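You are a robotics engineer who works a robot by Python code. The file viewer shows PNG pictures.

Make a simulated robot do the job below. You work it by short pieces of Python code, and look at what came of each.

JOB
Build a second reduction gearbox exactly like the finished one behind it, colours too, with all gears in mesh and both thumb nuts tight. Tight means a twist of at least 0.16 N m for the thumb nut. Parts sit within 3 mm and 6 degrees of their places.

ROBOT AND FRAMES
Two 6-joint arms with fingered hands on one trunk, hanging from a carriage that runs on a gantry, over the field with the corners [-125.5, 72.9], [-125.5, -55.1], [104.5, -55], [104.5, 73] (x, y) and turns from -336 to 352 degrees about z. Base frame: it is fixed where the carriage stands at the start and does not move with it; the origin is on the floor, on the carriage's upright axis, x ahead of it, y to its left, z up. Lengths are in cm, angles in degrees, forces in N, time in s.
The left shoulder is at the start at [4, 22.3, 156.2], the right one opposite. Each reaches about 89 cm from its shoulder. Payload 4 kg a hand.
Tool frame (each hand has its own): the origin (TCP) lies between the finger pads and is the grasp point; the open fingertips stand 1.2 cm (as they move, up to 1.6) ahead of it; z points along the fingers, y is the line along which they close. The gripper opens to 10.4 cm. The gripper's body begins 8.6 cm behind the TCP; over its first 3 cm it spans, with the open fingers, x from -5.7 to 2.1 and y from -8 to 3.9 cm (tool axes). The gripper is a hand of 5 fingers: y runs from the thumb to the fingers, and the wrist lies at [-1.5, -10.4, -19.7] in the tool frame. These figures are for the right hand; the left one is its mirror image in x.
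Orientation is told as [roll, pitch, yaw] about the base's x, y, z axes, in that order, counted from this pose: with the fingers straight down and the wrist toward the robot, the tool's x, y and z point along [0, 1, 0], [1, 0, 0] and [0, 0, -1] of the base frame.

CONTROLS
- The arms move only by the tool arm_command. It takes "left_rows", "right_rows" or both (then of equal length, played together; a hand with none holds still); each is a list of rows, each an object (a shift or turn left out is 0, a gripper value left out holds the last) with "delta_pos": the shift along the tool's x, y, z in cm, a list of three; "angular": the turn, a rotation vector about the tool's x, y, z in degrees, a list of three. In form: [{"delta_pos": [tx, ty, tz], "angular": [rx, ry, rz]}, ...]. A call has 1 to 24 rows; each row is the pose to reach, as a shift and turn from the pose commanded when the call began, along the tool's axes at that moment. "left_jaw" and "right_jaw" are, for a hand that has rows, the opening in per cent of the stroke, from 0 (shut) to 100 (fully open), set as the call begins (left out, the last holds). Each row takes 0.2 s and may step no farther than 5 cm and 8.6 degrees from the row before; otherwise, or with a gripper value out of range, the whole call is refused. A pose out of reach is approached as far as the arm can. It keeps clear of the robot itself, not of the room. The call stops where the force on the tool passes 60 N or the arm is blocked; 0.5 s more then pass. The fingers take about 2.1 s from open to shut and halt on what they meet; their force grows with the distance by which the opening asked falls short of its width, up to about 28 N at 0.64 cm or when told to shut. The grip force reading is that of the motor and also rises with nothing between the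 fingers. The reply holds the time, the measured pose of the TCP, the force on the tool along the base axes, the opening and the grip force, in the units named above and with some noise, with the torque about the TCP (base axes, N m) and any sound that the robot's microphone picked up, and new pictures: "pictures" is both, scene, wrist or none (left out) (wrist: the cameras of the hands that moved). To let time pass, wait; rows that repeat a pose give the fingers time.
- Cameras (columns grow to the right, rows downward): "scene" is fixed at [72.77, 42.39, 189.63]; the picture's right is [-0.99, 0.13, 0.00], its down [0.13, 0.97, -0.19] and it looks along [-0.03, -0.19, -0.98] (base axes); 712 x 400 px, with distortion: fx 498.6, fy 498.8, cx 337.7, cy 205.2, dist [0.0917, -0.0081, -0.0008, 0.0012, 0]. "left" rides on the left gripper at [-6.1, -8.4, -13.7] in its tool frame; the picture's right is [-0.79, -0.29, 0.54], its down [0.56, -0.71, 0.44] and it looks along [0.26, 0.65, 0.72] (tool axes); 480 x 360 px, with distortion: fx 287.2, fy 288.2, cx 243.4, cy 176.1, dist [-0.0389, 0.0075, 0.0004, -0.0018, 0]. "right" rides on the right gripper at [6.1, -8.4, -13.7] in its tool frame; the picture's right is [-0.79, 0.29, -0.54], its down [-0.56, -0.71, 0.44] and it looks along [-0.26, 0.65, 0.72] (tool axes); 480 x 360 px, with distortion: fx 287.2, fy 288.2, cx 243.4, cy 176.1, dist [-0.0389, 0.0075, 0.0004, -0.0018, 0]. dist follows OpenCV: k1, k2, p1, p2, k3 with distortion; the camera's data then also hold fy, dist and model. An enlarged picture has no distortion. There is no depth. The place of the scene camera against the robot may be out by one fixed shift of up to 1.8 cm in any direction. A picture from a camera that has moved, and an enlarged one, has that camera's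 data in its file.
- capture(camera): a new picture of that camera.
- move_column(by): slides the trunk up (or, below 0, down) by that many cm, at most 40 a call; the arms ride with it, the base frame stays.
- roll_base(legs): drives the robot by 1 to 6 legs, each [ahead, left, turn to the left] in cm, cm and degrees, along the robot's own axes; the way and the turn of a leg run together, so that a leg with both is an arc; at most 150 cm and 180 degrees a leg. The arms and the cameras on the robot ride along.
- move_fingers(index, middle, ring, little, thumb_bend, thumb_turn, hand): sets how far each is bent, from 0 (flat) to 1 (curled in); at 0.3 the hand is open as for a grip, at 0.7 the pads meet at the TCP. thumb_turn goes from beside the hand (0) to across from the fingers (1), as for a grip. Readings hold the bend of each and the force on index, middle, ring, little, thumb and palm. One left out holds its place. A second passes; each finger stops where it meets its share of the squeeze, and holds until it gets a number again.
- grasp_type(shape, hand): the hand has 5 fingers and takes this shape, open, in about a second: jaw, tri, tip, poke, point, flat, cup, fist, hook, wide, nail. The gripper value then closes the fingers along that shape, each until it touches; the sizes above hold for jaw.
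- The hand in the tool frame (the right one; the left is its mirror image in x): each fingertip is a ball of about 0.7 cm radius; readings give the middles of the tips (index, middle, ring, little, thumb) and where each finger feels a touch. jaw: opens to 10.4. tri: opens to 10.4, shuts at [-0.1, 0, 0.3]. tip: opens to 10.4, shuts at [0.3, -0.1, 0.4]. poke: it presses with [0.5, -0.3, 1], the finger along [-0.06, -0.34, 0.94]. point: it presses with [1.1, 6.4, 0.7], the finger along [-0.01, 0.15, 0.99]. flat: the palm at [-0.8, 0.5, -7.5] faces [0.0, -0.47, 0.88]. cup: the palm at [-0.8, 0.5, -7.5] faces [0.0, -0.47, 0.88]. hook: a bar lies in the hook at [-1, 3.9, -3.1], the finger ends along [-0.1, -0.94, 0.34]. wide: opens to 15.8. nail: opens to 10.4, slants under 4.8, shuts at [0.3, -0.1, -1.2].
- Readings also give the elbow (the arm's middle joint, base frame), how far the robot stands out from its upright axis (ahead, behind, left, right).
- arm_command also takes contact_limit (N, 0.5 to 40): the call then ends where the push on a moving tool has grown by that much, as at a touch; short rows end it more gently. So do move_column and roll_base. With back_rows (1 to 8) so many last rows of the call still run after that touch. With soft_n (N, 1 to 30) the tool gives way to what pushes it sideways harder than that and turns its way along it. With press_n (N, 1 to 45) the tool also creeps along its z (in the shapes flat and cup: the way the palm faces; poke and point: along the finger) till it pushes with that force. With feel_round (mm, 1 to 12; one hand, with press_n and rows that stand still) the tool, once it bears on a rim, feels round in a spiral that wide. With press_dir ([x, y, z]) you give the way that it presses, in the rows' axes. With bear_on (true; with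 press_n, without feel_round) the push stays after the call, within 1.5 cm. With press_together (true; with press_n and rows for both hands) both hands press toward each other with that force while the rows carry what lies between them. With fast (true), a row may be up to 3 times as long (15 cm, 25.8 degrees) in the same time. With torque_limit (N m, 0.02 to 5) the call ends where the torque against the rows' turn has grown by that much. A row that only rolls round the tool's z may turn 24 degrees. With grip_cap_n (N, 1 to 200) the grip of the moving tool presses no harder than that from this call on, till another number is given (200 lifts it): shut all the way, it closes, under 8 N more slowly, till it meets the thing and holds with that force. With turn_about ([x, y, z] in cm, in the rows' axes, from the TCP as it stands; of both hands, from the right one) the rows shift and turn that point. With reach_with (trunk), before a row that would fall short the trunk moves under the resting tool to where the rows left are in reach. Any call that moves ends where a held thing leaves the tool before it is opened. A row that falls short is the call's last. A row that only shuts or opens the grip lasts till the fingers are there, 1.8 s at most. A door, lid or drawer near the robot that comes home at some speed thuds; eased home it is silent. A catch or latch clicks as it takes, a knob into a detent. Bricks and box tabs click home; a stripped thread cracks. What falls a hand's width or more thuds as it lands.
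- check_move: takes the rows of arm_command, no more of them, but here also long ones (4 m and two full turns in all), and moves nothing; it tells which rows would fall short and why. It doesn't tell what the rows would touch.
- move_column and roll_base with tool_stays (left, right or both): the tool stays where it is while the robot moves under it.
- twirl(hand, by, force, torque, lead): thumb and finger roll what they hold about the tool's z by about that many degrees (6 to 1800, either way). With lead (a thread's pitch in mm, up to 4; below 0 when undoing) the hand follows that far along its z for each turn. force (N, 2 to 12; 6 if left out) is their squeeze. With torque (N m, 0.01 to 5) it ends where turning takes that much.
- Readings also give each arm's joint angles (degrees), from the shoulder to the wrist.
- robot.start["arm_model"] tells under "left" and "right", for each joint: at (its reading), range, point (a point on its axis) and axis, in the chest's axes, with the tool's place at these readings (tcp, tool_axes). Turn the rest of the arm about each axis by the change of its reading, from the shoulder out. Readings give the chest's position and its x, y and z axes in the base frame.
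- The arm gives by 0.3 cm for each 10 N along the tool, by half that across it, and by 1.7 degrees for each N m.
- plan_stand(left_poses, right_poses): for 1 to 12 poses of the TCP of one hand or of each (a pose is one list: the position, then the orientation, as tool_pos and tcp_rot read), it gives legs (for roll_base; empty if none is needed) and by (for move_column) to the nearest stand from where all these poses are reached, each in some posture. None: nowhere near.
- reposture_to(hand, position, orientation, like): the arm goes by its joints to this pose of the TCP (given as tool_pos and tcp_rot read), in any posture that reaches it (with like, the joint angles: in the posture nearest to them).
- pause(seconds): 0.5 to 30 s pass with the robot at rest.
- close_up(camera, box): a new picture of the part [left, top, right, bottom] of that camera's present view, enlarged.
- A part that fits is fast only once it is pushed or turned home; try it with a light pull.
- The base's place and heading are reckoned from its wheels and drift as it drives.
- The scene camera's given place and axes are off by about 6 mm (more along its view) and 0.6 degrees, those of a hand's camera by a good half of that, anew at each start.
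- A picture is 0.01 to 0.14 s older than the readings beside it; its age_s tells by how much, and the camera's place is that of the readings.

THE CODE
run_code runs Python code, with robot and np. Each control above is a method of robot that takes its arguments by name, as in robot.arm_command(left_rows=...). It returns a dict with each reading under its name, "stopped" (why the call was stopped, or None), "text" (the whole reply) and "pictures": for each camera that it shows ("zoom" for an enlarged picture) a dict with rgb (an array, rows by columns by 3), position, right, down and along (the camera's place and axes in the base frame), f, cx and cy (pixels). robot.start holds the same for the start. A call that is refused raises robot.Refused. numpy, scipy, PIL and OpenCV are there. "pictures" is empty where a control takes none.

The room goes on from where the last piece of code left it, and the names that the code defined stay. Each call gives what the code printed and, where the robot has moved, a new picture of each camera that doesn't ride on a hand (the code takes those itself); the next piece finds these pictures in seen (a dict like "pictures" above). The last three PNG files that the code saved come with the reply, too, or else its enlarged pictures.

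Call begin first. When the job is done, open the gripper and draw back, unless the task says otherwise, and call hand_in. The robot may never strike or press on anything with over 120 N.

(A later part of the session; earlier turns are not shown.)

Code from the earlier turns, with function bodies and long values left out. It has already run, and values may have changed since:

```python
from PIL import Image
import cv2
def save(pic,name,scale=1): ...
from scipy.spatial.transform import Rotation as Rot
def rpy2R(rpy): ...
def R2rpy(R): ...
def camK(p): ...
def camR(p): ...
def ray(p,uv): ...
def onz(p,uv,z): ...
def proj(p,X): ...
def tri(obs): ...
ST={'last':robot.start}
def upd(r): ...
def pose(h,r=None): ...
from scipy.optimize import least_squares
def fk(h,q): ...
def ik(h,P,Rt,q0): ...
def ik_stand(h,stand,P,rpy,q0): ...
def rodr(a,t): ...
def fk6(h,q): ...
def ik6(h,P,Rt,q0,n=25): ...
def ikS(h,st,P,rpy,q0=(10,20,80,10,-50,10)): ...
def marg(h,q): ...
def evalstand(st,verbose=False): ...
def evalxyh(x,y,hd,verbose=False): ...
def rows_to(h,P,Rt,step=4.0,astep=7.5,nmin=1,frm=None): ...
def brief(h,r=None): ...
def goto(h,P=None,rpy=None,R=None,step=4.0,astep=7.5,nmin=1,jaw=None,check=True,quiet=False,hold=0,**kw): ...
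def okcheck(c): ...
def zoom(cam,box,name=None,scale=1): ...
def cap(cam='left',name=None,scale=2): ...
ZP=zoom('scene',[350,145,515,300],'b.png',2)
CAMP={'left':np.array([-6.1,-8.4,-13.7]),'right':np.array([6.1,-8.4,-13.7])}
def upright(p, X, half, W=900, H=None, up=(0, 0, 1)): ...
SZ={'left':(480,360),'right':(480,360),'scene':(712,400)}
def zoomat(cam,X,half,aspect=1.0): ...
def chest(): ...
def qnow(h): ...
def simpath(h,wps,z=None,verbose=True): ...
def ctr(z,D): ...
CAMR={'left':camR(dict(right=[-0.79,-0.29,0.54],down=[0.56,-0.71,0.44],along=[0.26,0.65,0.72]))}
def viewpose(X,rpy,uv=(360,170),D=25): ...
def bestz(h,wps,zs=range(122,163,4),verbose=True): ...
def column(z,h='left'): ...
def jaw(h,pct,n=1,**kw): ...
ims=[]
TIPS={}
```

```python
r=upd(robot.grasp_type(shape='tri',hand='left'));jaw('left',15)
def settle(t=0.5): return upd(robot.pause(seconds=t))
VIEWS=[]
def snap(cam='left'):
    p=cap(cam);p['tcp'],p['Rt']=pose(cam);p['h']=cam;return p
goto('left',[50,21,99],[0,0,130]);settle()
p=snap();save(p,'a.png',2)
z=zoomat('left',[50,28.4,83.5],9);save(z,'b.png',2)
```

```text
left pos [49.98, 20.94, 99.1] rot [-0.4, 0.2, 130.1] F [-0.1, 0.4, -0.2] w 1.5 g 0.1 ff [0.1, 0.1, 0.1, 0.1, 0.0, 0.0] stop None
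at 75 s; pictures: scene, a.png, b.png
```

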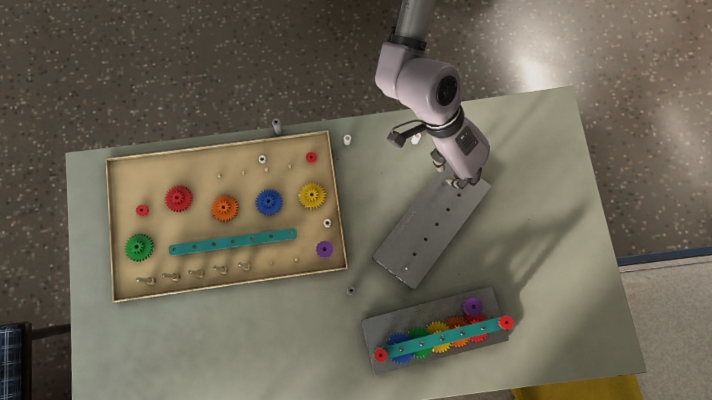

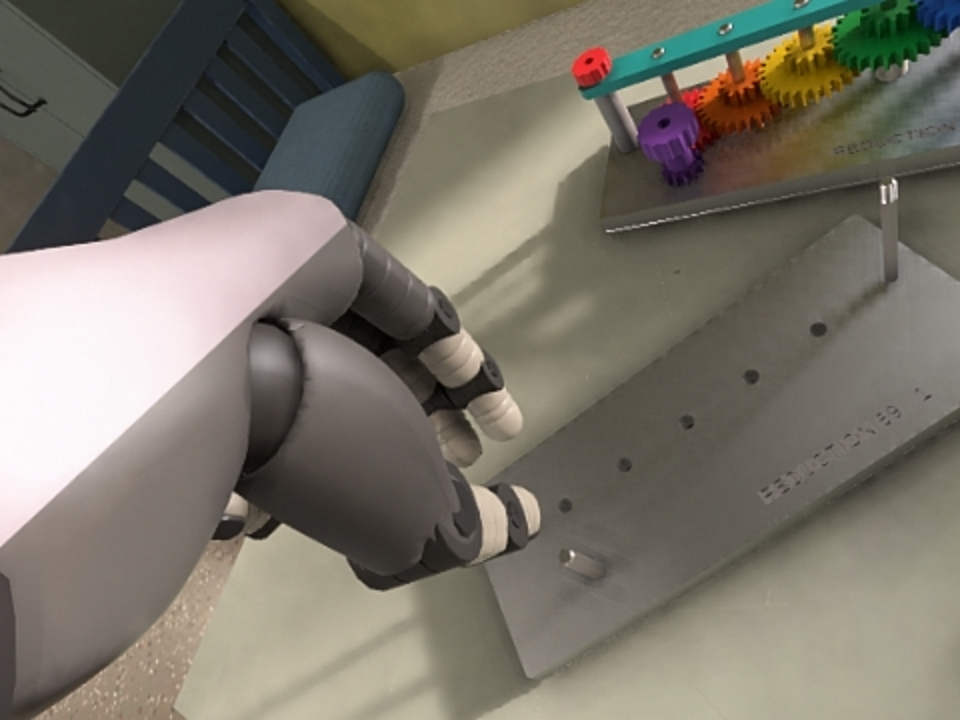

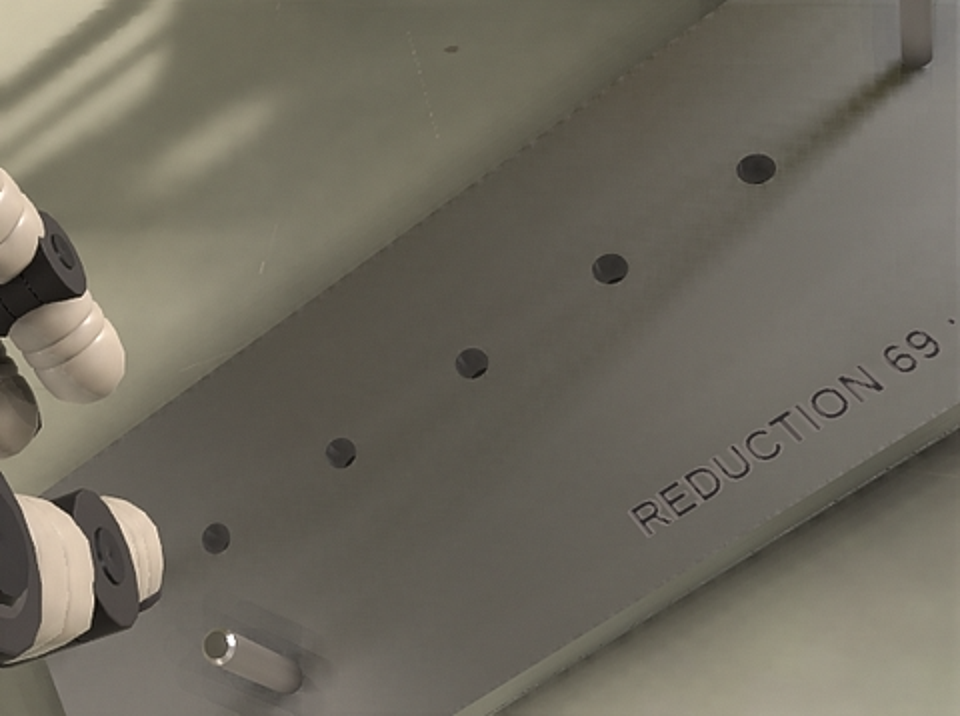

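```python
from scipy.ndimage import map_coordinates,gaussian_filter
def topview(p,C,half,res=0.01):
    n=int(2*half/res);g=(np.arange(n)-(n-1)/2)*res
    X=np.stack([C[0]+g[None,:]+0*g[:,None],C[1]-g[:,None]+0*g[None,:],np.full((n,n),C[2])],-1)
    uv=projf(p,X.reshape(-1,3)).reshape(n,n,2).astype(np.float32)
    return cv2.remap(np.ascontiguousarray(p['rgb']),uv[...,0],uv[...,1],cv2.INTER_CUBIC,borderMode=cv2.BORDER_REPLICATE)
def projf(p,X):
    c=(np.atleast_2d(X)-np.array(p['position']))@camR(p);x=c[:,0]/c[:,2];y=c[:,1]/c[:,2]
    if p.get('dist') is not None:
        k1,k2,p1,p2,k3=p['dist'];r2=x*x+y*y;k=1+k1*r2+k2*r2*r2
        x,y=x*k+2*p1*x*y+p2*(r2+2*x*x),y*k+p1*(r2+2*y*y)+2*p2*x*y
    return np.c_[x*p['f']+p['cx'],y*p.get('fy',p['f'])+p['cy']]
def fitcircle(p,C,r,search=0.6,pol=1,res=0.01,band=0.07,dbg=None):
    # pol=+1: dark inside, -1: bright inside, 0: any colour edge
    half=r+search+0.25;T=topview(p,C,half,res).astype(float);n=T.shape[0]
    G=np.stack([gaussian_filter(T[...,k],1.5) for k in range(3)],-1);g=G.mean(-1)
    gy,gx=np.gradient(g);m=np.hypot(gx,gy);s=np.minimum(m,np.percentile(m,95))/(m+1e-6);gx*=s;gy*=s
    k=int(r/res)+8;yy,xx=np.mgrid[-k:k+1,-k:k+1];rr=np.hypot(xx,yy)+1e-9;ring=np.exp(-0.5*((rr-r/res)/2.5)**2)
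    if pol: sc=pol*(cv2.filter2D(gx,-1,ring*xx/rr)+cv2.filter2D(gy,-1,ring*yy/rr))
    else:
        mm=np.hypot(gx,gy)+1e-6;c2=(gx*gx-gy*gy)/mm;s2=2*gx*gy/mm
        sc=cv2.filter2D(c2,-1,ring*(xx*xx-yy*yy)/rr**2)+cv2.filter2D(s2,-1,ring*2*xx*yy/rr**2)
    Y,X=np.mgrid[:n,:n];sc[np.hypot(X-n/2,Y-n/2)>search/res]=-1e9
    cy,cx=np.unravel_index(sc.argmax(),sc.shape);c=np.array([cx,cy,r/res],float)
    th=np.linspace(0,2*np.pi,90,endpoint=False)
    for it in range(2):
        ds=c[2]+np.arange(-band/res,band/res+.01,0.25)
        xs=c[0]+np.cos(th)[:,None]*ds;ys=c[1]+np.sin(th)[:,None]*ds
        prof=np.stack([map_coordinates(G[...,j],[ys,xs],order=1) for j in range(3)],-1);d=np.gradient(prof,axis=1)
        d=pol*d.mean(-1) if pol else np.linalg.norm(d,axis=-1)
        j=d.argmax(1);ex=xs[np.arange(90),j];ey=ys[np.arange(90),j]
        s=least_squares(lambda v:np.hypot(ex-v[0],ey-v[1])-v[2],c,loss='cauchy',f_scale=0.8);c=s.x
    inl=float((np.abs(s.fun)<1.5).mean())
    W=np.array([C[0]+(c[0]-(n-1)/2)*res,C[1]-(c[1]-(n-1)/2)*res,C[2]])
    if dbg is not None:
        I=T.astype(np.uint8).copy()
        for t in th[::3]: cv2.circle(I,(int(round(c[0]+c[2]*np.cos(t))),int(round(c[1]+c[2]*np.sin(t)))),1,(0,255,255),-1)
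        dbg.append(cv2.resize(I,(200,200),interpolation=cv2.INTER_AREA))
    return W,c[2]*res,inl
def sheet(ims,name,nc=5):
    h=max(i.shape[0] for i in ims);w=max(i.shape[1] for i in ims);nr=-(-len(ims)//nc)
    S=np.zeros((nr*h,min(nc,len(ims))*w,3),np.uint8)
    for k,i in enumerate(ims): S[(k//nc)*h:(k//nc)*h+i.shape[0],(k%nc)*w:(k%nc)*w+i.shape[1]]=i
    Image.fromarray(S).save(name)
H0=[onz(z,uv,83.5) for uv in [(108,269),(170,226),(236,182),(305,134),(378,84)]];print(np.array(H0))
def zoombox(cam,p,X,hp=30):
    uv=projf(p,np.array(X))[0];W,H=SZ[cam];hx=hp*W/H
    if not(8<uv[0]<W-8 and 8<uv[1]<H-8): return None
    cx=np.clip(uv[0],hx,W-hx);cy=np.clip(uv[1],hp,H-hp)
    z=zoom(cam,[cx-hx,cy-hp,cx+hx,cy+hp])
    if cam!='scene': z['tcp'],z['Rt']=pose(cam);z['h']=cam
    return z
OBS=[];dbg=[]
def obs_holes():
    settle();p=snap();vi=len(VIEWS);VIEWS.append(p)
    for k,C in enumerate(H0):
        z=zoombox('left',p,C)
        if z is None: dbg.append(np.zeros((200,200,3),np.uint8));continue
        W,rr,inl=fitcircle(z,C,0.42,dbg=dbg);print(vi,k,W,round(rr,3),inl)
        OBS.append(dict(v=vi,k='h%d'%k,z=z,uv=projf(z,W)[0],inl=inl,r=rr))
obs_holes()
goto('left',[45,21.5,99],[0,0,105]);obs_holes()
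goto('left',[54,20,99],[0,0,160]);obs_holes()
goto('left',[53,23,100],[20,0,130]);obs_holes()
sheet(dbg,'a.png')
```

```text
[[44.18 22.57 83.5 ]
 [47.09 25.41 83.5 ]
 [50.05 28.17 83.5 ]
 [52.96 31.01 83.5 ]
 [55.87 33.81 83.5 ]]
0 0 [44.18 22.55 83.5 ] 0.407 0.7
0 1 [47.13 25.36 83.5 ] 0.393 0.7
0 2 [50.05 28.16 83.5 ] 0.389 0.6555555555555556
0 3 [52.95 31.   83.5 ] 0.41 0.8777777777777778
0 4 [55.87 33.79 83.5 ] 0.41 1.0
left pos [45.11, 21.59, 99.08] rot [0.1, 0.2, 105.0] F [0.8, -0.5, -0.3] w 1.5 g 0.0 ff [0.1, 0.1, 0.0, 0.0, 0.1, 0.0] stop None
1 0 [44.53 22.33 83.5 ] 0.392 0.28888888888888886
1 1 [47.19 25.46 83.5 ] 0.411 0.8666666666666667
1 2 [50.1  28.26 83.5 ] 0.411 1.0
1 3 [53.   31.06 83.5 ] 0.409 1.0
1 4 [55.88 33.83 83.5 ] 0.407 1.0
left pos [53.79, 20.13, 98.99] rot [0.2, -0.1, 160.0] F [-0.3, 0.3, 0.1] w 1.5 g 0.1 ff [0.0, 0.0, 0.0, 0.0, 0.1, 0.0] stop None
2 0 [44.45 22.4  83.5 ] 0.41 0.8444444444444444
2 1 [47.36 25.22 83.5 ] 0.408 0.7888888888888889
2 2 [50.3  28.04 83.5 ] 0.376 0.6111111111111112
2 3 [53.17 30.86 83.5 ] 0.407 0.7111111111111111
2 4 [56.07 33.68 83.5 ] 0.409 0.8555555555555555
left pos [53.0, 23.04, 99.88] rot [20.1, 0.0, 129.9] F [-0.3, -0.3, 0.7] w 1.5 g 0.1 ff [0.0, 0.0, 0.0, 0.1, 0.1, 0.0] stop None
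3 0 [44.1  22.43 83.5 ] 0.412 0.8555555555555555
3 1 [47.02 25.29 83.5 ] 0.411 0.8444444444444444
3 2 [49.97 28.12 83.5 ] 0.389 0.5777777777777777
3 3 [52.87 30.96 83.5 ] 0.392 0.6222222222222222
3 4 [55.77 33.74 83.5 ] 0.394 0.5444444444444444
at 81 s; pictures: scene, a.png
```

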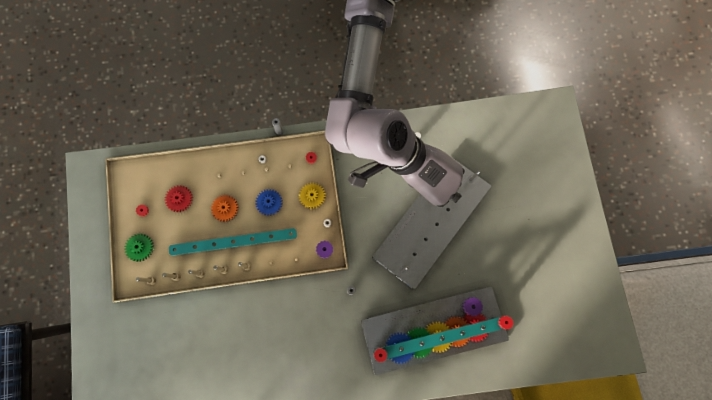

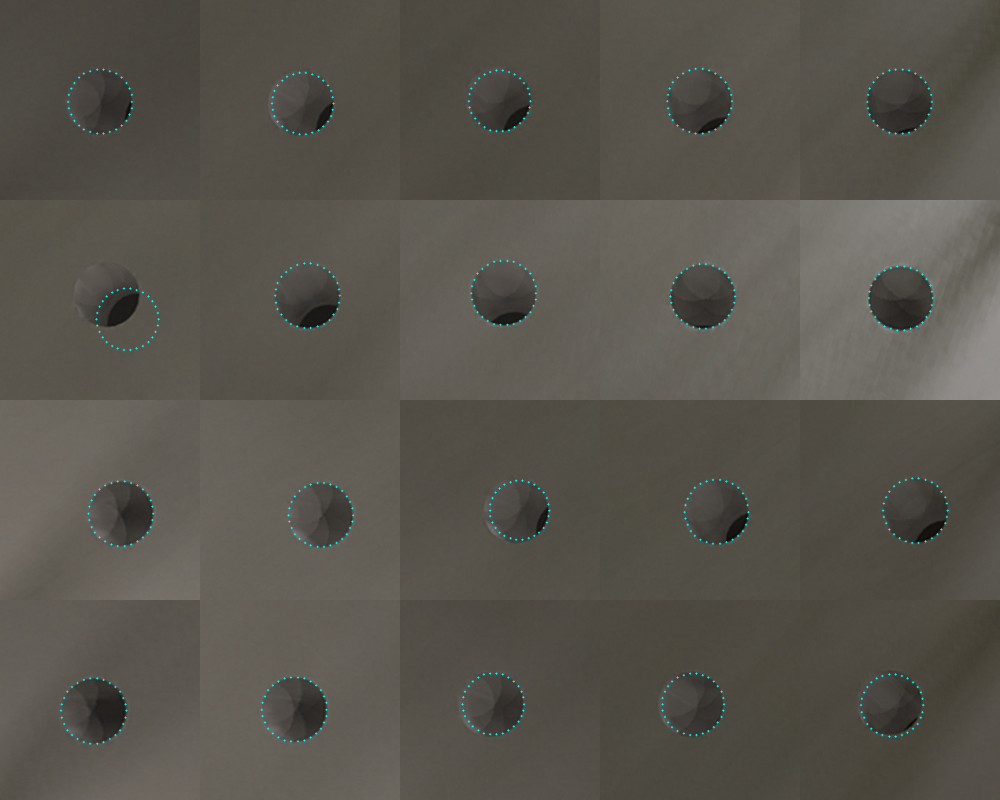

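```python
def fitcircle(p,C,r,search=0.6,pol=0,res=0.01,band=0.06,dbg=None,fix=False,arc=None):
    half=r+search+0.25;T=topview(p,C,half,res).astype(float);n=T.shape[0]
    G=np.stack([gaussian_filter(T[...,k],1.5) for k in range(3)],-1)
    GY,GX=np.gradient(G,axis=(0,1))
    k=int(r/res)+8;yy,xx=np.mgrid[-k:k+1,-k:k+1];rr=np.hypot(xx,yy)+1e-9;ring=np.exp(-0.5*((rr-r/res)/2.0)**2)
    if pol:
        gx=GX.mean(-1);gy=GY.mean(-1);m=np.hypot(gx,gy);s=np.minimum(m,np.percentile(m,93))/(m+1e-6);gx*=s;gy*=s
        sc=pol*(cv2.filter2D(gx,-1,ring*xx/rr)+cv2.filter2D(gy,-1,ring*yy/rr))
    else:
        m2=(GX**2+GY**2).sum(-1)+1e-9;m=np.sqrt(m2);s=np.minimum(m,np.percentile(m,95))/m2
        c2=(GX**2-GY**2).sum(-1)*s;s2=2*(GX*GY).sum(-1)*s
        sc=cv2.filter2D(c2,-1,ring*(xx*xx-yy*yy)/rr**2)+cv2.filter2D(s2,-1,ring*2*xx*yy/rr**2)
    Y,X=np.mgrid[:n,:n];sc[np.hypot(X-n/2,Y-n/2)>search/res]=-1e9
    cy,cx=np.unravel_index(sc.argmax(),sc.shape);c=np.array([cx,cy,r/res],float)
    th=np.linspace(0,2*np.pi,90,endpoint=False)
    for it in range(2):
        ds=c[2]+np.arange(-band/res,band/res+.01,0.25)
        xs=c[0]+np.cos(th)[:,None]*ds;ys=c[1]+np.sin(th)[:,None]*ds
        prof=np.stack([map_coordinates(G[...,j],[ys,xs],order=1) for j in range(3)],-1);d=np.gradient(prof,axis=1)
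        d=pol*d.mean(-1) if pol else np.linalg.norm(d,axis=-1)
        j=d.argmax(1);ex=xs[np.arange(90),j];ey=ys[np.arange(90),j]
        s=least_squares(lambda v:np.hypot(ex-v[0],ey-v[1])-(r/res if fix else v[2]),c,loss='cauchy',f_scale=0.8);c=s.x
        if fix: c[2]=r/res
    inl=round(float((np.abs(s.fun)<1.5).mean()),2)
    W=np.array([C[0]+(c[0]-(n-1)/2)*res,C[1]-(c[1]-(n-1)/2)*res,C[2]])
    if dbg is not None:
        I=T.astype(np.uint8).copy()
        for t in th[::3]: cv2.circle(I,(int(round(c[0]+c[2]*np.cos(t))),int(round(c[1]+c[2]*np.sin(t)))),1,(0,255,255),-1)
        dbg.append(cv2.resize(I,(200,200),interpolation=cv2.INTER_AREA))
    return W,c[2]*res,inl
dbg=[]
def obs_holes():
    settle();p=snap();vi=len(VIEWS);VIEWS.append(p)
    for k,C in enumerate(H0):
        z=zoombox('left',p,C)
        if z is None: continue
        OBS.append(dict(v=vi,k='h%d'%k,z=z))
goto('left',[55,17,97.5],[0,-20,140]);obs_holes()
goto('left',[58,24,105],[0,0,145]);obs_holes()
goto('left',[48,28,100],[0,20,125]);obs_holes()
goto('left',[47,25,96],[0,0,131]);obs_holes()
goto('left',[48,22,98],[-12,0,131]);obs_holes()
for o in OBS:
    if o['k'][0]=='h':
        W,rr,inl=fitcircle(o['z'],H0[int(o['k'][1])],0.41,dbg=dbg,fix=True);o['uv']=projf(o['z'],W)[0];o['inl']=inl;o['W']=W;print(o['v'],o['k'],W,inl)
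sheet(dbg,'a.png',9)
```

```text
left pos [55.1, 17.18, 97.62] rot [0.0, -19.9, 140.0] F [-1.0, 0.0, 0.0] w 1.5 g 0.2 ff [0.0, 0.0, 0.0, 0.0, 0.0, 0.0] stop None
left pos [57.9, 23.75, 104.98] rot [0.0, 0.2, 145.1] F [-0.8, -0.2, -0.3] w 1.5 g 0.1 ff [0.1, 0.1, 0.1, 0.0, 0.1, 0.1] stop None
left pos [48.06, 27.88, 100.19] rot [-0.4, 20.2, 125.0] F [-0.1, -0.1, -0.5] w 1.5 g 0.0 ff [0.0, 0.0, 0.0, 0.1, 0.0, 0.1] stop None
left pos [46.89, 24.96, 95.89] rot [-0.2, 0.0, 130.8] F [0.0, -0.6, -0.4] w 1.5 g 0.0 ff [0.0, 0.1, 0.0, 0.1, 0.0, 0.0] stop None
left pos [47.95, 22.1, 98.14] rot [-11.8, -0.1, 131.2] F [0.1, -0.2, 0.7] w 1.5 g 0.0 ff [0.0, 0.0, 0.1, 0.0, 0.1, 0.0] stop None
0 h0 [44.17 22.55 83.5 ] 0.96
0 h1 [47.1  25.37 83.5 ] 0.94
0 h2 [50.03 28.19 83.5 ] 0.78
0 h3 [52.95 31.   83.5 ] 0.89
0 h4 [55.87 33.79 83.5 ] 1.0
1 h0 [44.26 22.64 83.5 ] 0.86
1 h1 [47.19 25.46 83.5 ] 0.9
1 h2 [50.1  28.26 83.5 ] 1.0
1 h3 [53.   31.06 83.5 ] 1.0
1 h4 [55.88 33.83 83.5 ] 1.0
2 h0 [44.45 22.4  83.5 ] 0.92
2 h1 [47.36 25.22 83.5 ] 0.84
2 h2 [50.26 28.04 83.5 ] 0.89
2 h3 [53.17 30.86 83.5 ] 0.9
2 h4 [56.07 33.68 83.5 ] 0.87
3 h0 [44.1  22.43 83.5 ] 0.92
3 h1 [47.02 25.29 83.5 ] 0.92
3 h2 [49.94 28.12 83.5 ] 0.86
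3 h3 [52.84 30.96 83.5 ] 0.94
3 h4 [55.74 33.78 83.5 ] 0.89
4 h0 [43.94 22.7  83.5 ] 0.89
4 h1 [46.9  25.55 83.5 ] 0.91
4 h2 [49.86 28.39 83.5 ] 0.94
4 h3 [52.81 31.23 83.5 ] 0.86
4 h4 [55.75 34.05 83.5 ] 0.86
5 h0 [44.16 22.29 83.5 ] 0.39
5 h1 [47.15 25.05 83.5 ] 0.92
5 h2 [50.08 27.87 83.5 ] 0.77
5 h3 [53.  30.7 83.5] 0.84
5 h4 [55.91 33.52 83.5 ] 0.79
6 h0 [44.38 22.42 83.5 ] 1.0
6 h1 [47.31 25.26 83.5 ] 0.98
6 h2 [50.23 28.08 83.5 ] 1.0
6 h3 [53.15 30.9  83.5 ] 0.9
6 h4 [56.05 33.71 83.5 ] 0.99
7 h0 [44.01 22.49 83.5 ] 0.79
7 h1 [46.95 25.33 83.5 ] 0.84
7 h2 [49.89 28.16 83.5 ] 0.63
7 h3 [52.81 30.98 83.5 ] 0.98
7 h4 [55.71 33.78 83.5 ] 1.0
8 h0 [44.36 22.61 83.5 ] 0.79
8 h1 [47.29 25.44 83.5 ] 0.81
8 h2 [50.21 28.24 83.5 ] 0.91
8 h3 [53.11 31.05 83.5 ] 1.0
8 h4 [56.02 33.83 83.5 ] 1.0
at 89 s; pictures: scene, a.png
```

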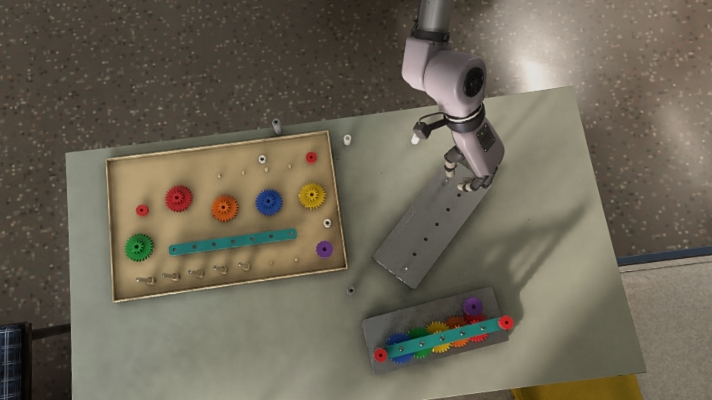

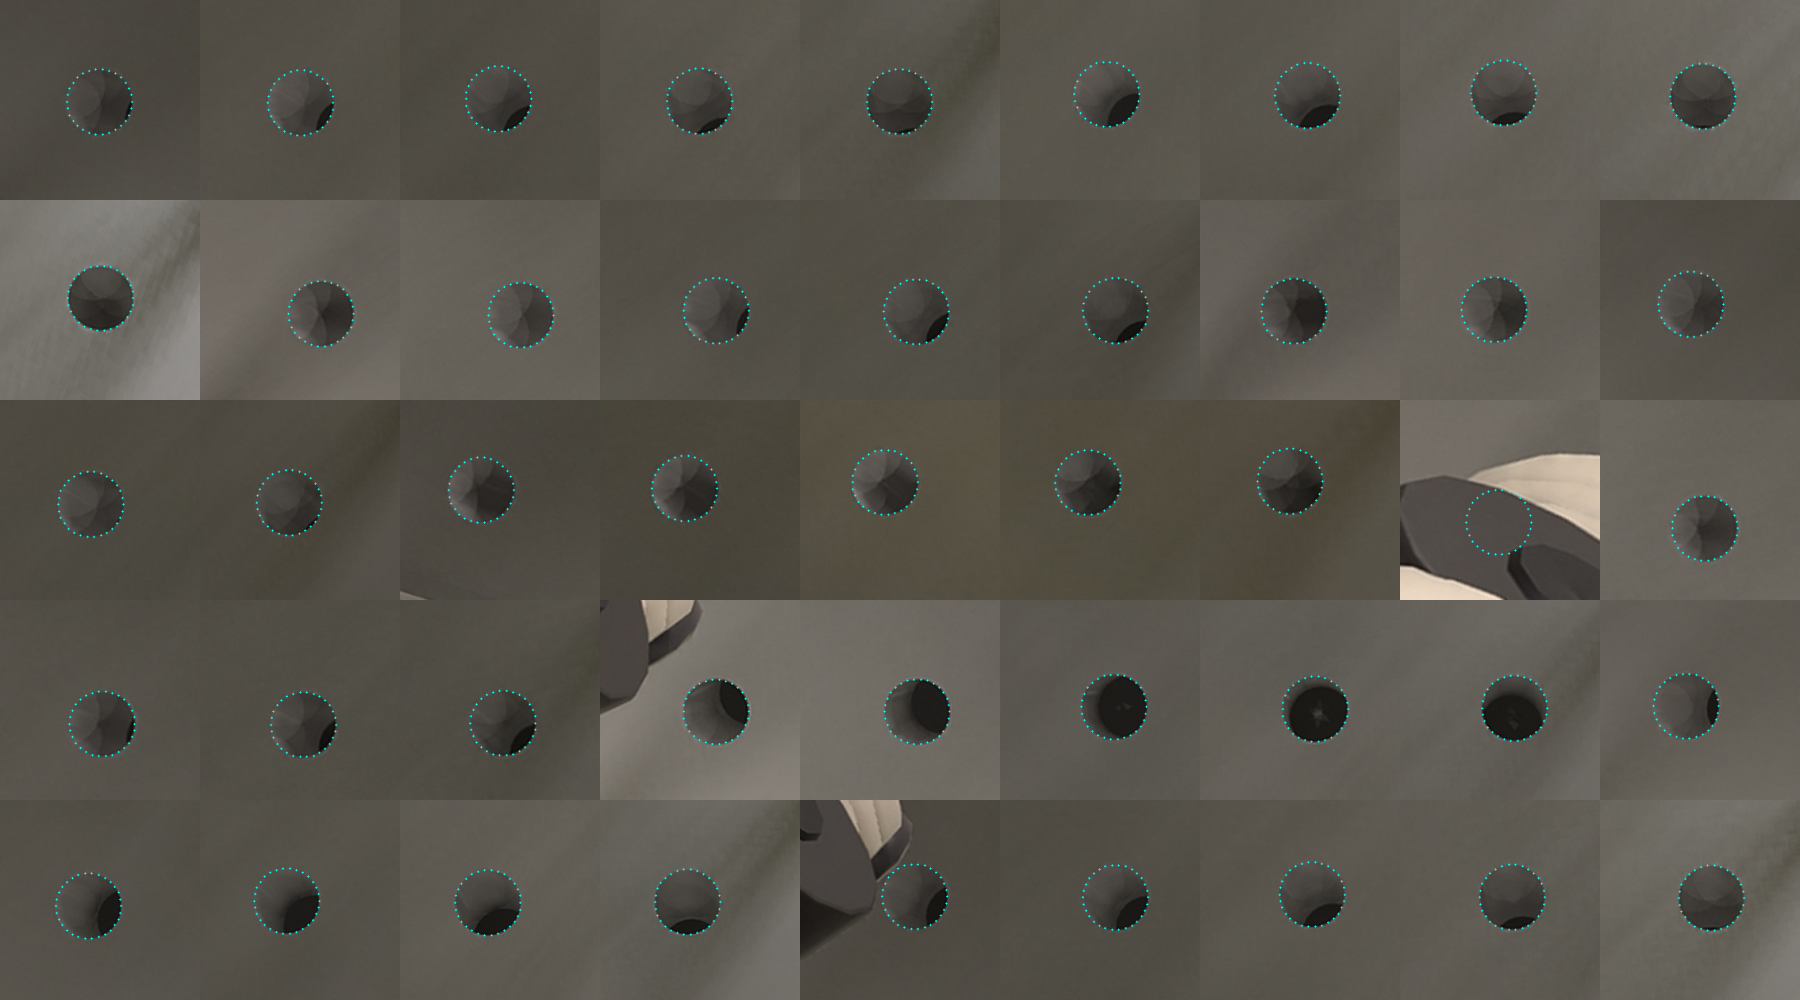

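```python
CAL={'left':np.zeros(6),'right':np.zeros(6)}
def corr(p,c=None):
    if p.get('cal'): return p
    c=CAL[p.get('h','left')] if c is None else c
    R=camR(p);Rn=R@Rot.from_rotvec(np.radians(c[3:])).as_matrix()
    q=dict(p);q['position']=np.array(p['position'])+R@c[:3];q['right'],q['down'],q['along']=Rn.T;q['cal']=True
    return q
good=[o for o in OBS if o['inl']>0.6]
def res(x):
    out=[]
    for o in good:
        q=corr(o['z'],x[:6]);k=int(o['k'][1]);X=np.r_[x[7+2*k:9+2*k],x[6]]
        D=np.linalg.norm(X-q['position'])
        out+=list((projf(q,X)[0]-o['uv'])/q['f']*D/0.05)
    return np.r_[out,x[:3]/0.3,x[3:6]/0.35]
x0=np.r_[np.zeros(6),83.5,np.array(H0)[:,:2].ravel()]
s=least_squares(res,x0);print(s.x[:7]);print(s.x[7:].reshape(-1,2))
e=s.fun[:-6].reshape(-1,2)*0.05
for v in range(len(VIEWS)): print(v,e[[o['v']==v for o in good]].mean(0),e[[o['v']==v for o in good]].std(0))
print('rms',e.std(), np.sqrt(np.diag(np.linalg.inv(s.jac.T@s.jac)))[:9])
Hh=s.x[7:].reshape(-1,2);print(np.linalg.norm(np.diff(Hh,axis=0),axis=1))
```

```text
[ 0.37  0.28 -0.47  0.68 -0.68 -1.28 84.19]
[[44.82 22.61]
 [47.64 25.43]
 [50.46 28.26]
 [53.29 31.1 ]
 [56.11 33.93]]
0 [0.06 0.  ] [0. 0.]
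1 [-0.   -0.07] [0.01 0.02]
2 [-0.05 -0.03] [0.02 0.01]
3 [-0.08  0.04] [0.01 0.02]
4 [-0.02  0.1 ] [0.03 0.02]
5 [ 0.1  -0.11] [0.02 0.  ]
6 [-0.08  0.06] [0.01 0.01]
7 [ 0.16 -0.01] [0.03 0.02]
8 [-0.07 -0.01] [0.01 0.02]
rms 0.07191605048633727 [0.09 0.08 0.08 0.12 0.14 0.19 0.04 0.05 0.04]
[3.98 4.   4.   4.  ]
at 89 s; pictures: none, as the robot has not moved
```

```python
for p in VIEWS: print(p['Rt'].T@(p['position']-p['tcp']), (p['Rt'].T@camR(p))[:,2].round(4))
CAL['left']=s.x[:6].copy();ZP_=s.x[6];HOLE=np.c_[Hh,np.full(5,ZP_)]
P0=np.array([49,22.5,98.5]);rp=[0,0,131]
def meas(ks=(1,4)):
    settle();p=corr(snap());out=[]
    for k in ks:
        z=corr(zoombox('left',p,HOLE[k]));W,rr,inl=fitcircle(z,HOLE[k],0.41,fix=True);out+=list(W[:2]-HOLE[k,:2])
    return np.array(out)
for d in ([3,0,0],[-3,0,0],[0,3,0],[0,-3,0],[0,0,3],[0,0,-2],[3,0,0]):
    goto('left',P0+d,rp,quiet=True);goto('left',P0,rp,quiet=True);m=meas()
    print(d,m,ST['last']['left_tool_pos'],ST['last']['left_tcp_rot'],ST['last']['left_joint angles'])
```

```text
[ -6.04  -8.49 -13.75] [0.26 0.65 0.72]
[ -6.18  -8.72 -13.59] [0.26 0.65 0.72]
[ -6.16  -8.64 -13.69] [0.26 0.64 0.72]
[ -6.25  -8.54 -13.67] [0.26 0.64 0.72]
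[ -6.1   -8.53 -13.95] [0.26 0.65 0.72]
[ -6.02  -8.7  -13.86] [0.26 0.65 0.72]
[ -6.13  -8.56 -13.68] [0.26 0.64 0.72]
[ -5.99  -8.54 -13.77] [0.26 0.65 0.72]
[ -6.15  -8.64 -13.72] [0.26 0.65 0.72]
[3, 0, 0] [-0.02  0.13  0.    0.13] [49.12, 22.76, 98.52] [0.1, 0.0, 131.2] [-20.3, 49.4, 0.0, 81.6, 10.7, -51.0, 81.4]
[-3, 0, 0] [0.01 0.1  0.02 0.09] [49.02, 22.36, 98.6] [0.1, -0.2, 131.0] [-21.2, 49.8, 0.0, 82.3, 10.8, -51.1, 82.0]
[0, 3, 0] [ 0.03 -0.    0.01 -0.03] [48.99, 22.5, 98.26] [0.1, 0.1, 130.6] [-20.8, 49.5, 0.0, 81.8, 11.0, -50.5, 81.2]
[0, -3, 0] [-0.04  0.08 -0.03  0.09] [48.8, 22.49, 98.52] [0.1, 0.1, 131.2] [-20.8, 49.8, 0.0, 81.6, 11.3, -50.7, 81.5]
[0, 0, 3] [-0.05  0.03 -0.07  0.02] [49.12, 22.44, 98.52] [-0.4, -0.2, 130.7] [-21.4, 49.7, 0.0, 82.0, 10.5, -50.0, 82.1]
[0, 0, -2] [ 0.01  0.02  0.03 -0.  ] [48.95, 22.49, 98.39] [0.2, 0.1, 131.0] [-20.9, 49.6, 0.0, 81.9, 10.9, -50.9, 81.5]
[3, 0, 0] [0.01 0.07 0.   0.05] [48.86, 22.2, 98.44] [0.0, 0.4, 131.0] [-21.4, 49.9, 0.0, 82.1, 11.2, -50.5, 81.9]
at 102 s; pictures: scene, 242_zoom.png, 249_zoom.png, 250_zoom.png
```

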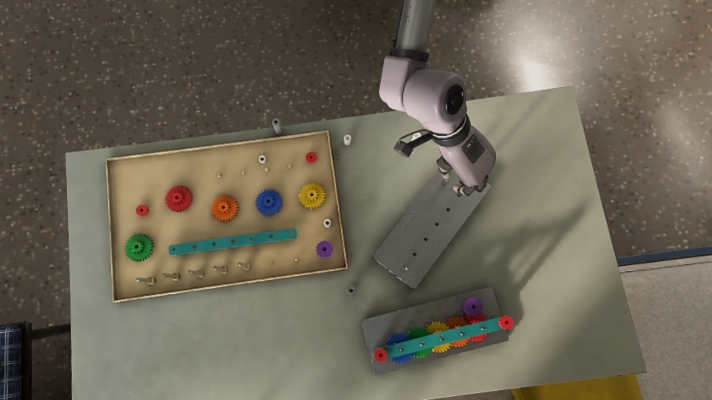

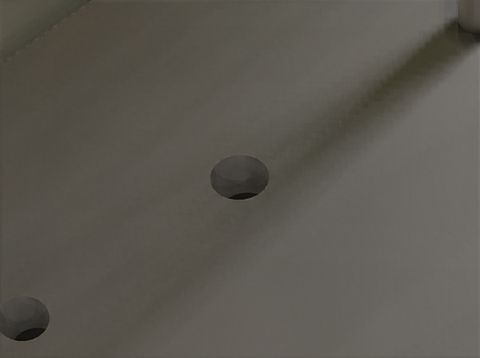

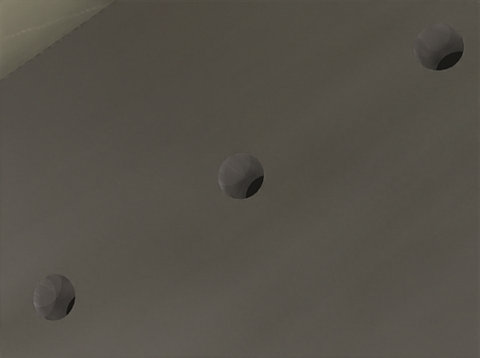

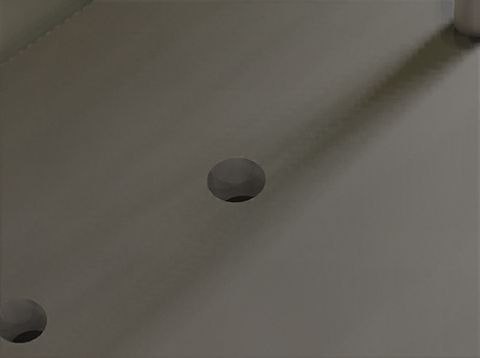

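```python
for o in OBS[:10]: print(o['v'],o['z']['position'],(o['z']['Rt'].T@(o['z']['position']-o['z']['tcp'])),np.degrees(Rot.from_matrix(CAMR['left'].T@o['z']['Rt'].T@camR(o['z'])).as_rotvec()))
for p in VIEWS: print(np.degrees(Rot.from_matrix(CAMR['left'].T@p['Rt'].T@camR(p)).as_rotvec()))
def corr2(p,c):
    R=p['Rt']@CAMR['left'];Rn=R@Rot.from_rotvec(np.radians(c[3:])).as_matrix()
    q=dict(p);q['position']=p['tcp']+p['Rt']@CAMP['left']+R@c[:3];q['right'],q['down'],q['along']=Rn.T;q['cal']=True
    return q
def res2(x):
    out=[]
    for o in good:
        q=corr2(o['z'],x[:6]);k=int(o['k'][1]);X=np.r_[x[7+2*k:9+2*k],x[6]]
        D=np.linalg.norm(X-q['position'])
        out+=list((projf(q,X)[0]-o['uv'])/q['f']*D/0.05)
    return np.r_[out,x[:3]/0.3,x[3:6]/0.5]
s2=least_squares(res2,x0);print(s2.x[:7]);print(s2.x[7:].reshape(-1,2))
e=s2.fun[:-6].reshape(-1,2)*0.05
for v in range(len(VIEWS)): print(v,e[[o['v']==v for o in good]].mean(0),e[[o['v']==v for o in good]].std(0))
print('rms',e.std())
for i in range(4):
    r=settle();p=cap('left');print(r['left_tool_pos'],r['left_tcp_rot'],p['position'],p['along'].round(4)*100)
```

```text
0 [ 60.06  18.32 112.88] [ -6.04  -8.49 -13.75] [0.03 0.08 0.07]
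0 [ 60.06  18.32 112.88] [ -6.04  -8.49 -13.75] [0.03 0.08 0.07]
0 [ 60.06  18.32 112.88] [ -6.04  -8.49 -13.75] [0.03 0.08 0.07]
0 [ 60.06  18.32 112.88] [ -6.04  -8.49 -13.75] [0.03 0.08 0.07]
0 [ 60.06  18.32 112.88] [ -6.04  -8.49 -13.75] [0.03 0.08 0.07]
1 [ 53.35  14.84 112.7 ] [ -6.18  -8.72 -13.59] [-0.05 -0.11  0.11]
1 [ 53.35  14.84 112.7 ] [ -6.18  -8.72 -13.59] [-0.05 -0.11  0.11]
1 [ 53.35  14.84 112.7 ] [ -6.18  -8.72 -13.59] [-0.05 -0.11  0.11]
1 [ 53.35  14.84 112.7 ] [ -6.18  -8.72 -13.59] [-0.05 -0.11  0.11]
1 [ 53.35  14.84 112.7 ] [ -6.18  -8.72 -13.59] [-0.05 -0.11  0.11]
[0.03 0.08 0.07]
[-0.05 -0.11  0.11]
[-0.15  0.15 -0.08]
[-0.21 -0.01  0.07]
[-0.06 -0.01  0.16]
[-0.06  0.02  0.09]
[-0.15  0.13  0.06]
[-0.07 -0.06  0.17]
[-0.06 -0.1  -0.14]
[ 0.21  0.05 -0.61  0.38  0.02  0.33 83.9 ]
[[44.58 22.7 ]
 [47.52 25.5 ]
 [50.46 28.29]
 [53.4  31.07]
 [56.32 33.84]]
0 [-0.06 -0.1 ] [0.01 0.  ]
1 [0.02 0.03] [0.01 0.01]
2 [0.07 0.02] [0.01 0.  ]
3 [ 0.05 -0.04] [0.01 0.01]
4 [-0.13  0.03] [0.01 0.01]
5 [0.05 0.01] [0.   0.01]
6 [0.02 0.03] [0.01 0.02]
7 [0.03 0.01] [0.01 0.01]
8 [-0.03  0.01] [0.01 0.02]
rms 0.05309142174871853
[48.87, 22.21, 98.44] [0.0, 0.4, 131.0] [ 59.17  19.93 112.13] [-61.69  31.62 -72.07]
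[48.87, 22.2, 98.44] [0.0, 0.4, 131.0] [ 59.16  19.92 112.13] [-61.69  31.62 -72.07]
[48.87, 22.2, 98.44] [0.0, 0.4, 131.0] [ 59.16  19.93 112.13] [-61.7   31.62 -72.07]
[48.87, 22.2, 98.44] [0.0, 0.4, 131.0] [ 59.16  19.93 112.13] [-61.7   31.62 -72.07]
at 104 s; pictures: scene
```

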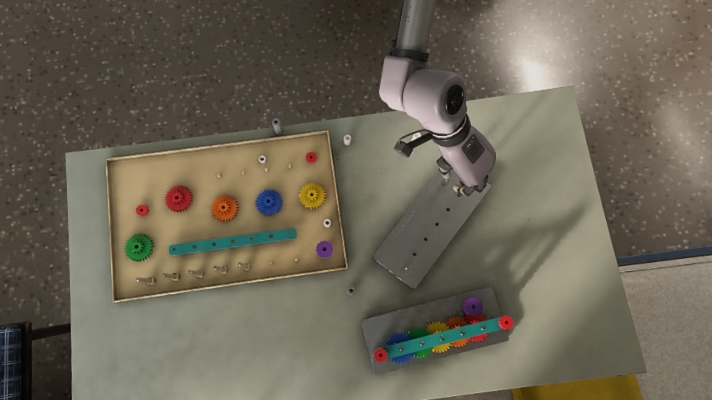

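```python
rng=np.random.default_rng(0);cum=np.zeros(3);LOG=[]
Pc,Rc=pose('left')
for i in range(14):
    tgt=rng.uniform(-1.5,1.5,3) if i%3 else cum+rng.uniform(-0.15,0.15,3)
    d=tgt-cum;cum=tgt
    upd(robot.arm_command(left_rows=[dict(delta_pos=list(map(float,d)))]));settle();p=snap()
    ob=[]
    for k in (1,4):
        z=zoombox('left',corr(p),HOLE[k]);W,rr,inl=fitcircle(corr(z),HOLE[k],0.41,fix=True);ob.append((k,z,projf(corr(z),W)[0],inl))
    LOG.append((cum.copy(),ob))
for cum_,ob in LOG:
    row=[]
    for src in ('cmd','tcp','cam'):
        for k,z,uv,inl in ob[1:]:
            if src=='cam': q=corr(z)
            elif src=='tcp': q=corr2(z,s2.x[:6])
            else:
                zz=dict(z);zz['tcp']=Pc+Rc@cum_;zz['Rt']=Rc;q=corr2(zz,s2.x[:6])
            row+=list(onz(q,uv,84.0)[:2]-[56.2,33.9])
    z=ob[0][1]
    print(cum_,np.array(row),'tcp-cmd',z['tcp']-(Pc+Rc@cum_),np.degrees(Rot.from_matrix(z['Rt']@Rc.T).as_rotvec()),'cam-cmd',z['position']-(Pc+Rc@(cum_+CAMP['left'])))
save(p,'a.png',1)
```

```text
[ 0.04 -0.07 -0.14] [ 0.07 -0.14  0.2  -0.12 -0.13 -0.03] tcp-cmd [0.14 0.01 0.02] [0. 0. 0.] cam-cmd [ 0.26 -0.27 -0.11]
[-1.45  0.94  1.24] [-0.1  -0.09  0.13 -0.22  0.06  0.12] tcp-cmd [ 0.22 -0.08 -0.11] [0. 0. 0.] cam-cmd [ 0.51 -0.07 -0.12]
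[0.32 0.69 0.13] [-0.24 -0.1   0.14 -0.13 -0.14  0.17] tcp-cmd [ 0.37  0.   -0.06] [0. 0. 0.] cam-cmd [ 0.56 -0.13 -0.08]
[ 0.45  0.78 -0.02] [-0.18 -0.08  0.19 -0.22 -0.15  0.16] tcp-cmd [ 0.36 -0.12 -0.04] [0. 0. 0.] cam-cmd [ 0.45 -0.17 -0.02]
[ 1.07 -1.4   0.69] [ 0.07 -0.2   0.11 -0.11 -0.09  0.06] tcp-cmd [ 0.09 -0.06  0.22] [0.08 0.07 0.  ] cam-cmd [ 0.37 -0.2   0.08]
[-0.97  1.09  0.12] [-0.02 -0.4   0.06  0.01 -0.04  0.13] tcp-cmd [0.15 0.19 0.46] [0.08 0.07 0.  ] cam-cmd [ 0.41 -0.04  0.4 ]
[-1.03  1.07 -0.02] [ 0.02 -0.3   0.05  0.01 -0.04  0.14] tcp-cmd [0.08 0.16 0.31] [0.08 0.07 0.  ] cam-cmd [ 0.35 -0.07  0.26]
[-1.13  0.51  0.44] [-0.02 -0.31  0.16 -0.04 -0.07  0.21] tcp-cmd [0.22 0.16 0.2 ] [0.08 0.07 0.  ] cam-cmd [ 0.42 -0.06  0.27]
[ 0.35 -0.35  1.49] [-0.04 -0.25  0.21 -0.12 -0.07  0.07] tcp-cmd [0.28 0.06 0.09] [0.08 0.07 0.  ] cam-cmd [ 0.37 -0.07  0.  ]
[ 0.49 -0.29  1.54] [-0.07 -0.26  0.06  0.   -0.13  0.29] tcp-cmd [0.18 0.09 0.27] [0.08 0.07 0.  ] cam-cmd [ 0.42 -0.    0.19]
[ 0.57 -0.33 -1.09] [ 0.05 -0.18  0.1  -0.03 -0.18  0.29] tcp-cmd [0.08 0.07 0.12] [0.08 0.07 0.  ] cam-cmd [ 0.28 -0.08  0.03]
[ 0.66  0.08 -0.57] [-0.03 -0.2   0.15 -0.08 -0.15  0.15] tcp-cmd [0.2  0.08 0.05] [0.08 0.07 0.  ] cam-cmd [ 0.29 -0.06 -0.06]
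[ 0.66  0.19 -0.44] [ 0.01 -0.11  0.13 -0.16  0.03  0.14] tcp-cmd [ 0.15 -0.07  0.01] [0.08 0.07 0.  ] cam-cmd [ 0.48 -0.18 -0.02]
[-0.43  0.21 -0.53] [-0.06 -0.09  0.15 -0.06 -0.16  0.12] tcp-cmd [ 0.23 -0.01  0.04] [0.08 0.07 0.  ] cam-cmd [ 0.38 -0.18 -0.12]
at 120 s; pictures: scene, a.png
```

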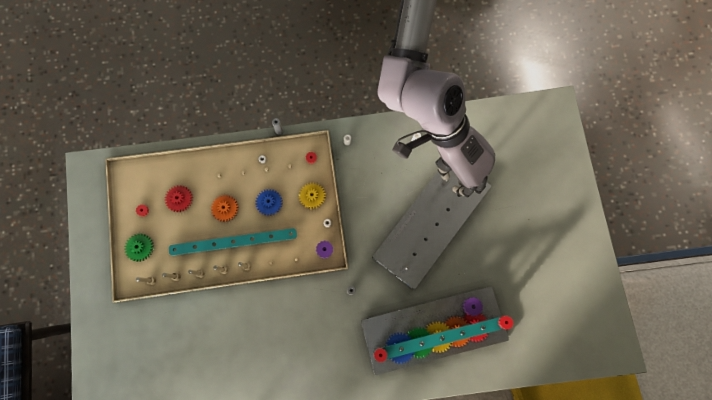

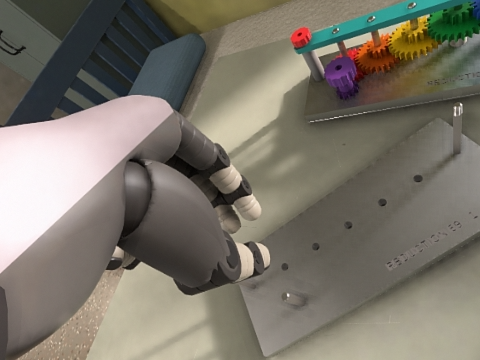

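```python
# offset of reported camera against the nominal mount (rounded figures)
allz=[o['z'] for o in OBS]+[ob[0][1] for _,ob in LOG]
MP=np.mean([z['Rt'].T@(z['position']-z['tcp']) for z in VIEWS+[ob[0][1] for _,ob in LOG]],0)
MR=Rot.from_matrix([z['Rt'].T@camR(z) for z in VIEWS]).mean().as_matrix();print(MP)
def corr(p,c=None,w=0.5):
    if p.get('cal') or 'tcp' not in p: return p
    c=CAL['left'] if c is None else c
    R1=camR(p);R2=p['Rt']@MR
    R=R1@Rot.from_rotvec(w*Rot.from_matrix(R1.T@R2).as_rotvec()).as_matrix()
    pos=(1-w)*np.array(p['position'])+w*(p['tcp']+p['Rt']@MP)
    Rn=R@Rot.from_rotvec(np.radians(c[3:])).as_matrix()
    q=dict(p);q['position']=pos+R@c[:3];q['right'],q['down'],q['along']=Rn.T;q['cal']=True
    q['Rt']=R@MR.T;q['tcp']=pos-q['Rt']@MP
    return q
good=[o for o in OBS if o['inl']>0.6]
for i,(c_,ob) in enumerate(LOG[::2]):
    for k,z,uv,inl in ob: good.append(dict(v=100+i,k='h%d'%k,z=z,uv=uv,inl=inl))
def res3(x,w):
    out=[]
    for o in good:
        q=corr(o['z'],x[:6],w);k=int(o['k'][1]);X=np.r_[x[7]+(k-2)*4*np.cos(x[9]),x[8]+(k-2)*4*np.sin(x[9]),x[6]]
        D=np.linalg.norm(X-q['position'])
        out+=list((projf(q,X)[0]-o['uv'])/q['f']*D/0.12)
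    return np.r_[out,x[:3]/0.3,x[3:6]/0.4]
for w in (0,0.5,0.7,1):
    s3=least_squares(res3,np.r_[np.zeros(6),84,50.4,28.3,0.77],args=(w,));print(w,s3.x[:9],np.degrees(s3.x[9]),'rms',(s3.fun[:-6]*0.12).std(),np.sqrt(np.diag(np.linalg.inv(s3.jac.T@s3.jac))))
save(p,'a.png',1)
```

```text
[ -6.14  -8.61 -13.68]
0 [ 0.21  0.02 -0.33  0.4  -0.3  -0.58 84.12 50.42 28.28] 44.41580289302719 rms 0.08161276969466254 [0.14 0.14 0.1  0.22 0.23 0.3  0.08 0.07 0.06 0.01]
0.5 [ 0.21 -0.03 -0.28  0.4  -0.17 -0.28 84.04 50.44 28.29] 44.10666227867225 rms 0.05220605296596941 [0.14 0.14 0.1  0.22 0.23 0.3  0.08 0.07 0.06 0.01]
0.7 [ 0.21 -0.05 -0.26  0.39 -0.12 -0.16 84.01 50.45 28.3 ] 43.98376596190654 rms 0.049802098479964765 [0.14 0.15 0.1  0.22 0.23 0.29 0.08 0.07 0.06 0.01]
1 [ 0.21 -0.08 -0.22  0.39 -0.04  0.02 83.96 50.47 28.3 ] 43.800270585717094 rms 0.05944226997163217 [0.14 0.15 0.1  0.22 0.23 0.29 0.08 0.07 0.06 0.01]
at 120 s; pictures: a.png
```

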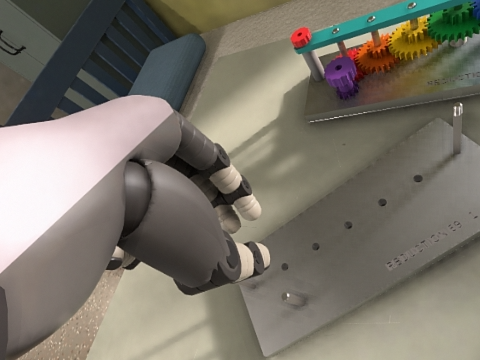

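```python
s3=least_squares(res3,np.r_[np.zeros(6),84,50.4,28.3,0.77],args=(0.6,));CAL['left']=s3.x[:6].copy()
corr.__defaults__=(None,0.6)
x=s3.x;HOLE=np.array([[x[7]+(k-2)*4*np.cos(x[9]),x[8]+(k-2)*4*np.sin(x[9]),x[6]] for k in range(5)]);print(HOLE)
for k,C in enumerate(HOLE): print(fitcircle(ZP,C+[-0.4,0.1,0],0.41,search=1.0,fix=True,pol=1))
goto('left',[60,20,100],[0,0,120])
goto('left',[70,16,98],[0,0,100]);settle()
p=snap();save(p,'a.png',2);TV=[p]
z=zoomat('left',[76,17,83.5],11);save(z,'b.png',2)
print(chest())
```

```text
[[44.7  22.73 84.02]
 [47.57 25.51 84.02]
 [50.45 28.29 84.02]
 [53.32 31.07 84.02]
 [56.2  33.86 84.02]]
(array([43.77, 22.86, 84.02]), np.float64(0.41000000000000003), 0.84)
(array([46.66, 25.69, 84.02]), np.float64(0.41000000000000003), 0.76)
(array([49.54, 28.54, 84.02]), np.float64(0.41000000000000003), 0.76)
(array([52.42, 31.37, 84.02]), np.float64(0.41000000000000003), 0.8)
(array([55.31, 34.19, 84.02]), np.float64(0.41000000000000003), 0.79)
left pos [59.9, 20.35, 100.06] rot [0.3, -0.3, 120.0] F [-0.4, 0.8, 0.3] w 1.5 g 0.1 ff [0.1, 0.0, 0.0, 0.1, 0.0, 0.1] stop None
left pos [70.04, 15.64, 98.1] rot [-0.4, 0.0, 100.2] F [0.2, -0.8, 0.4] w 1.5 g 0.2 ff [0.0, 0.0, 0.1, 0.0, 0.0, 0.1] stop None
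(97.53, -34.86, np.float64(65.73149894771298), 151.57)
at 122 s; pictures: scene, a.png, b.png
```

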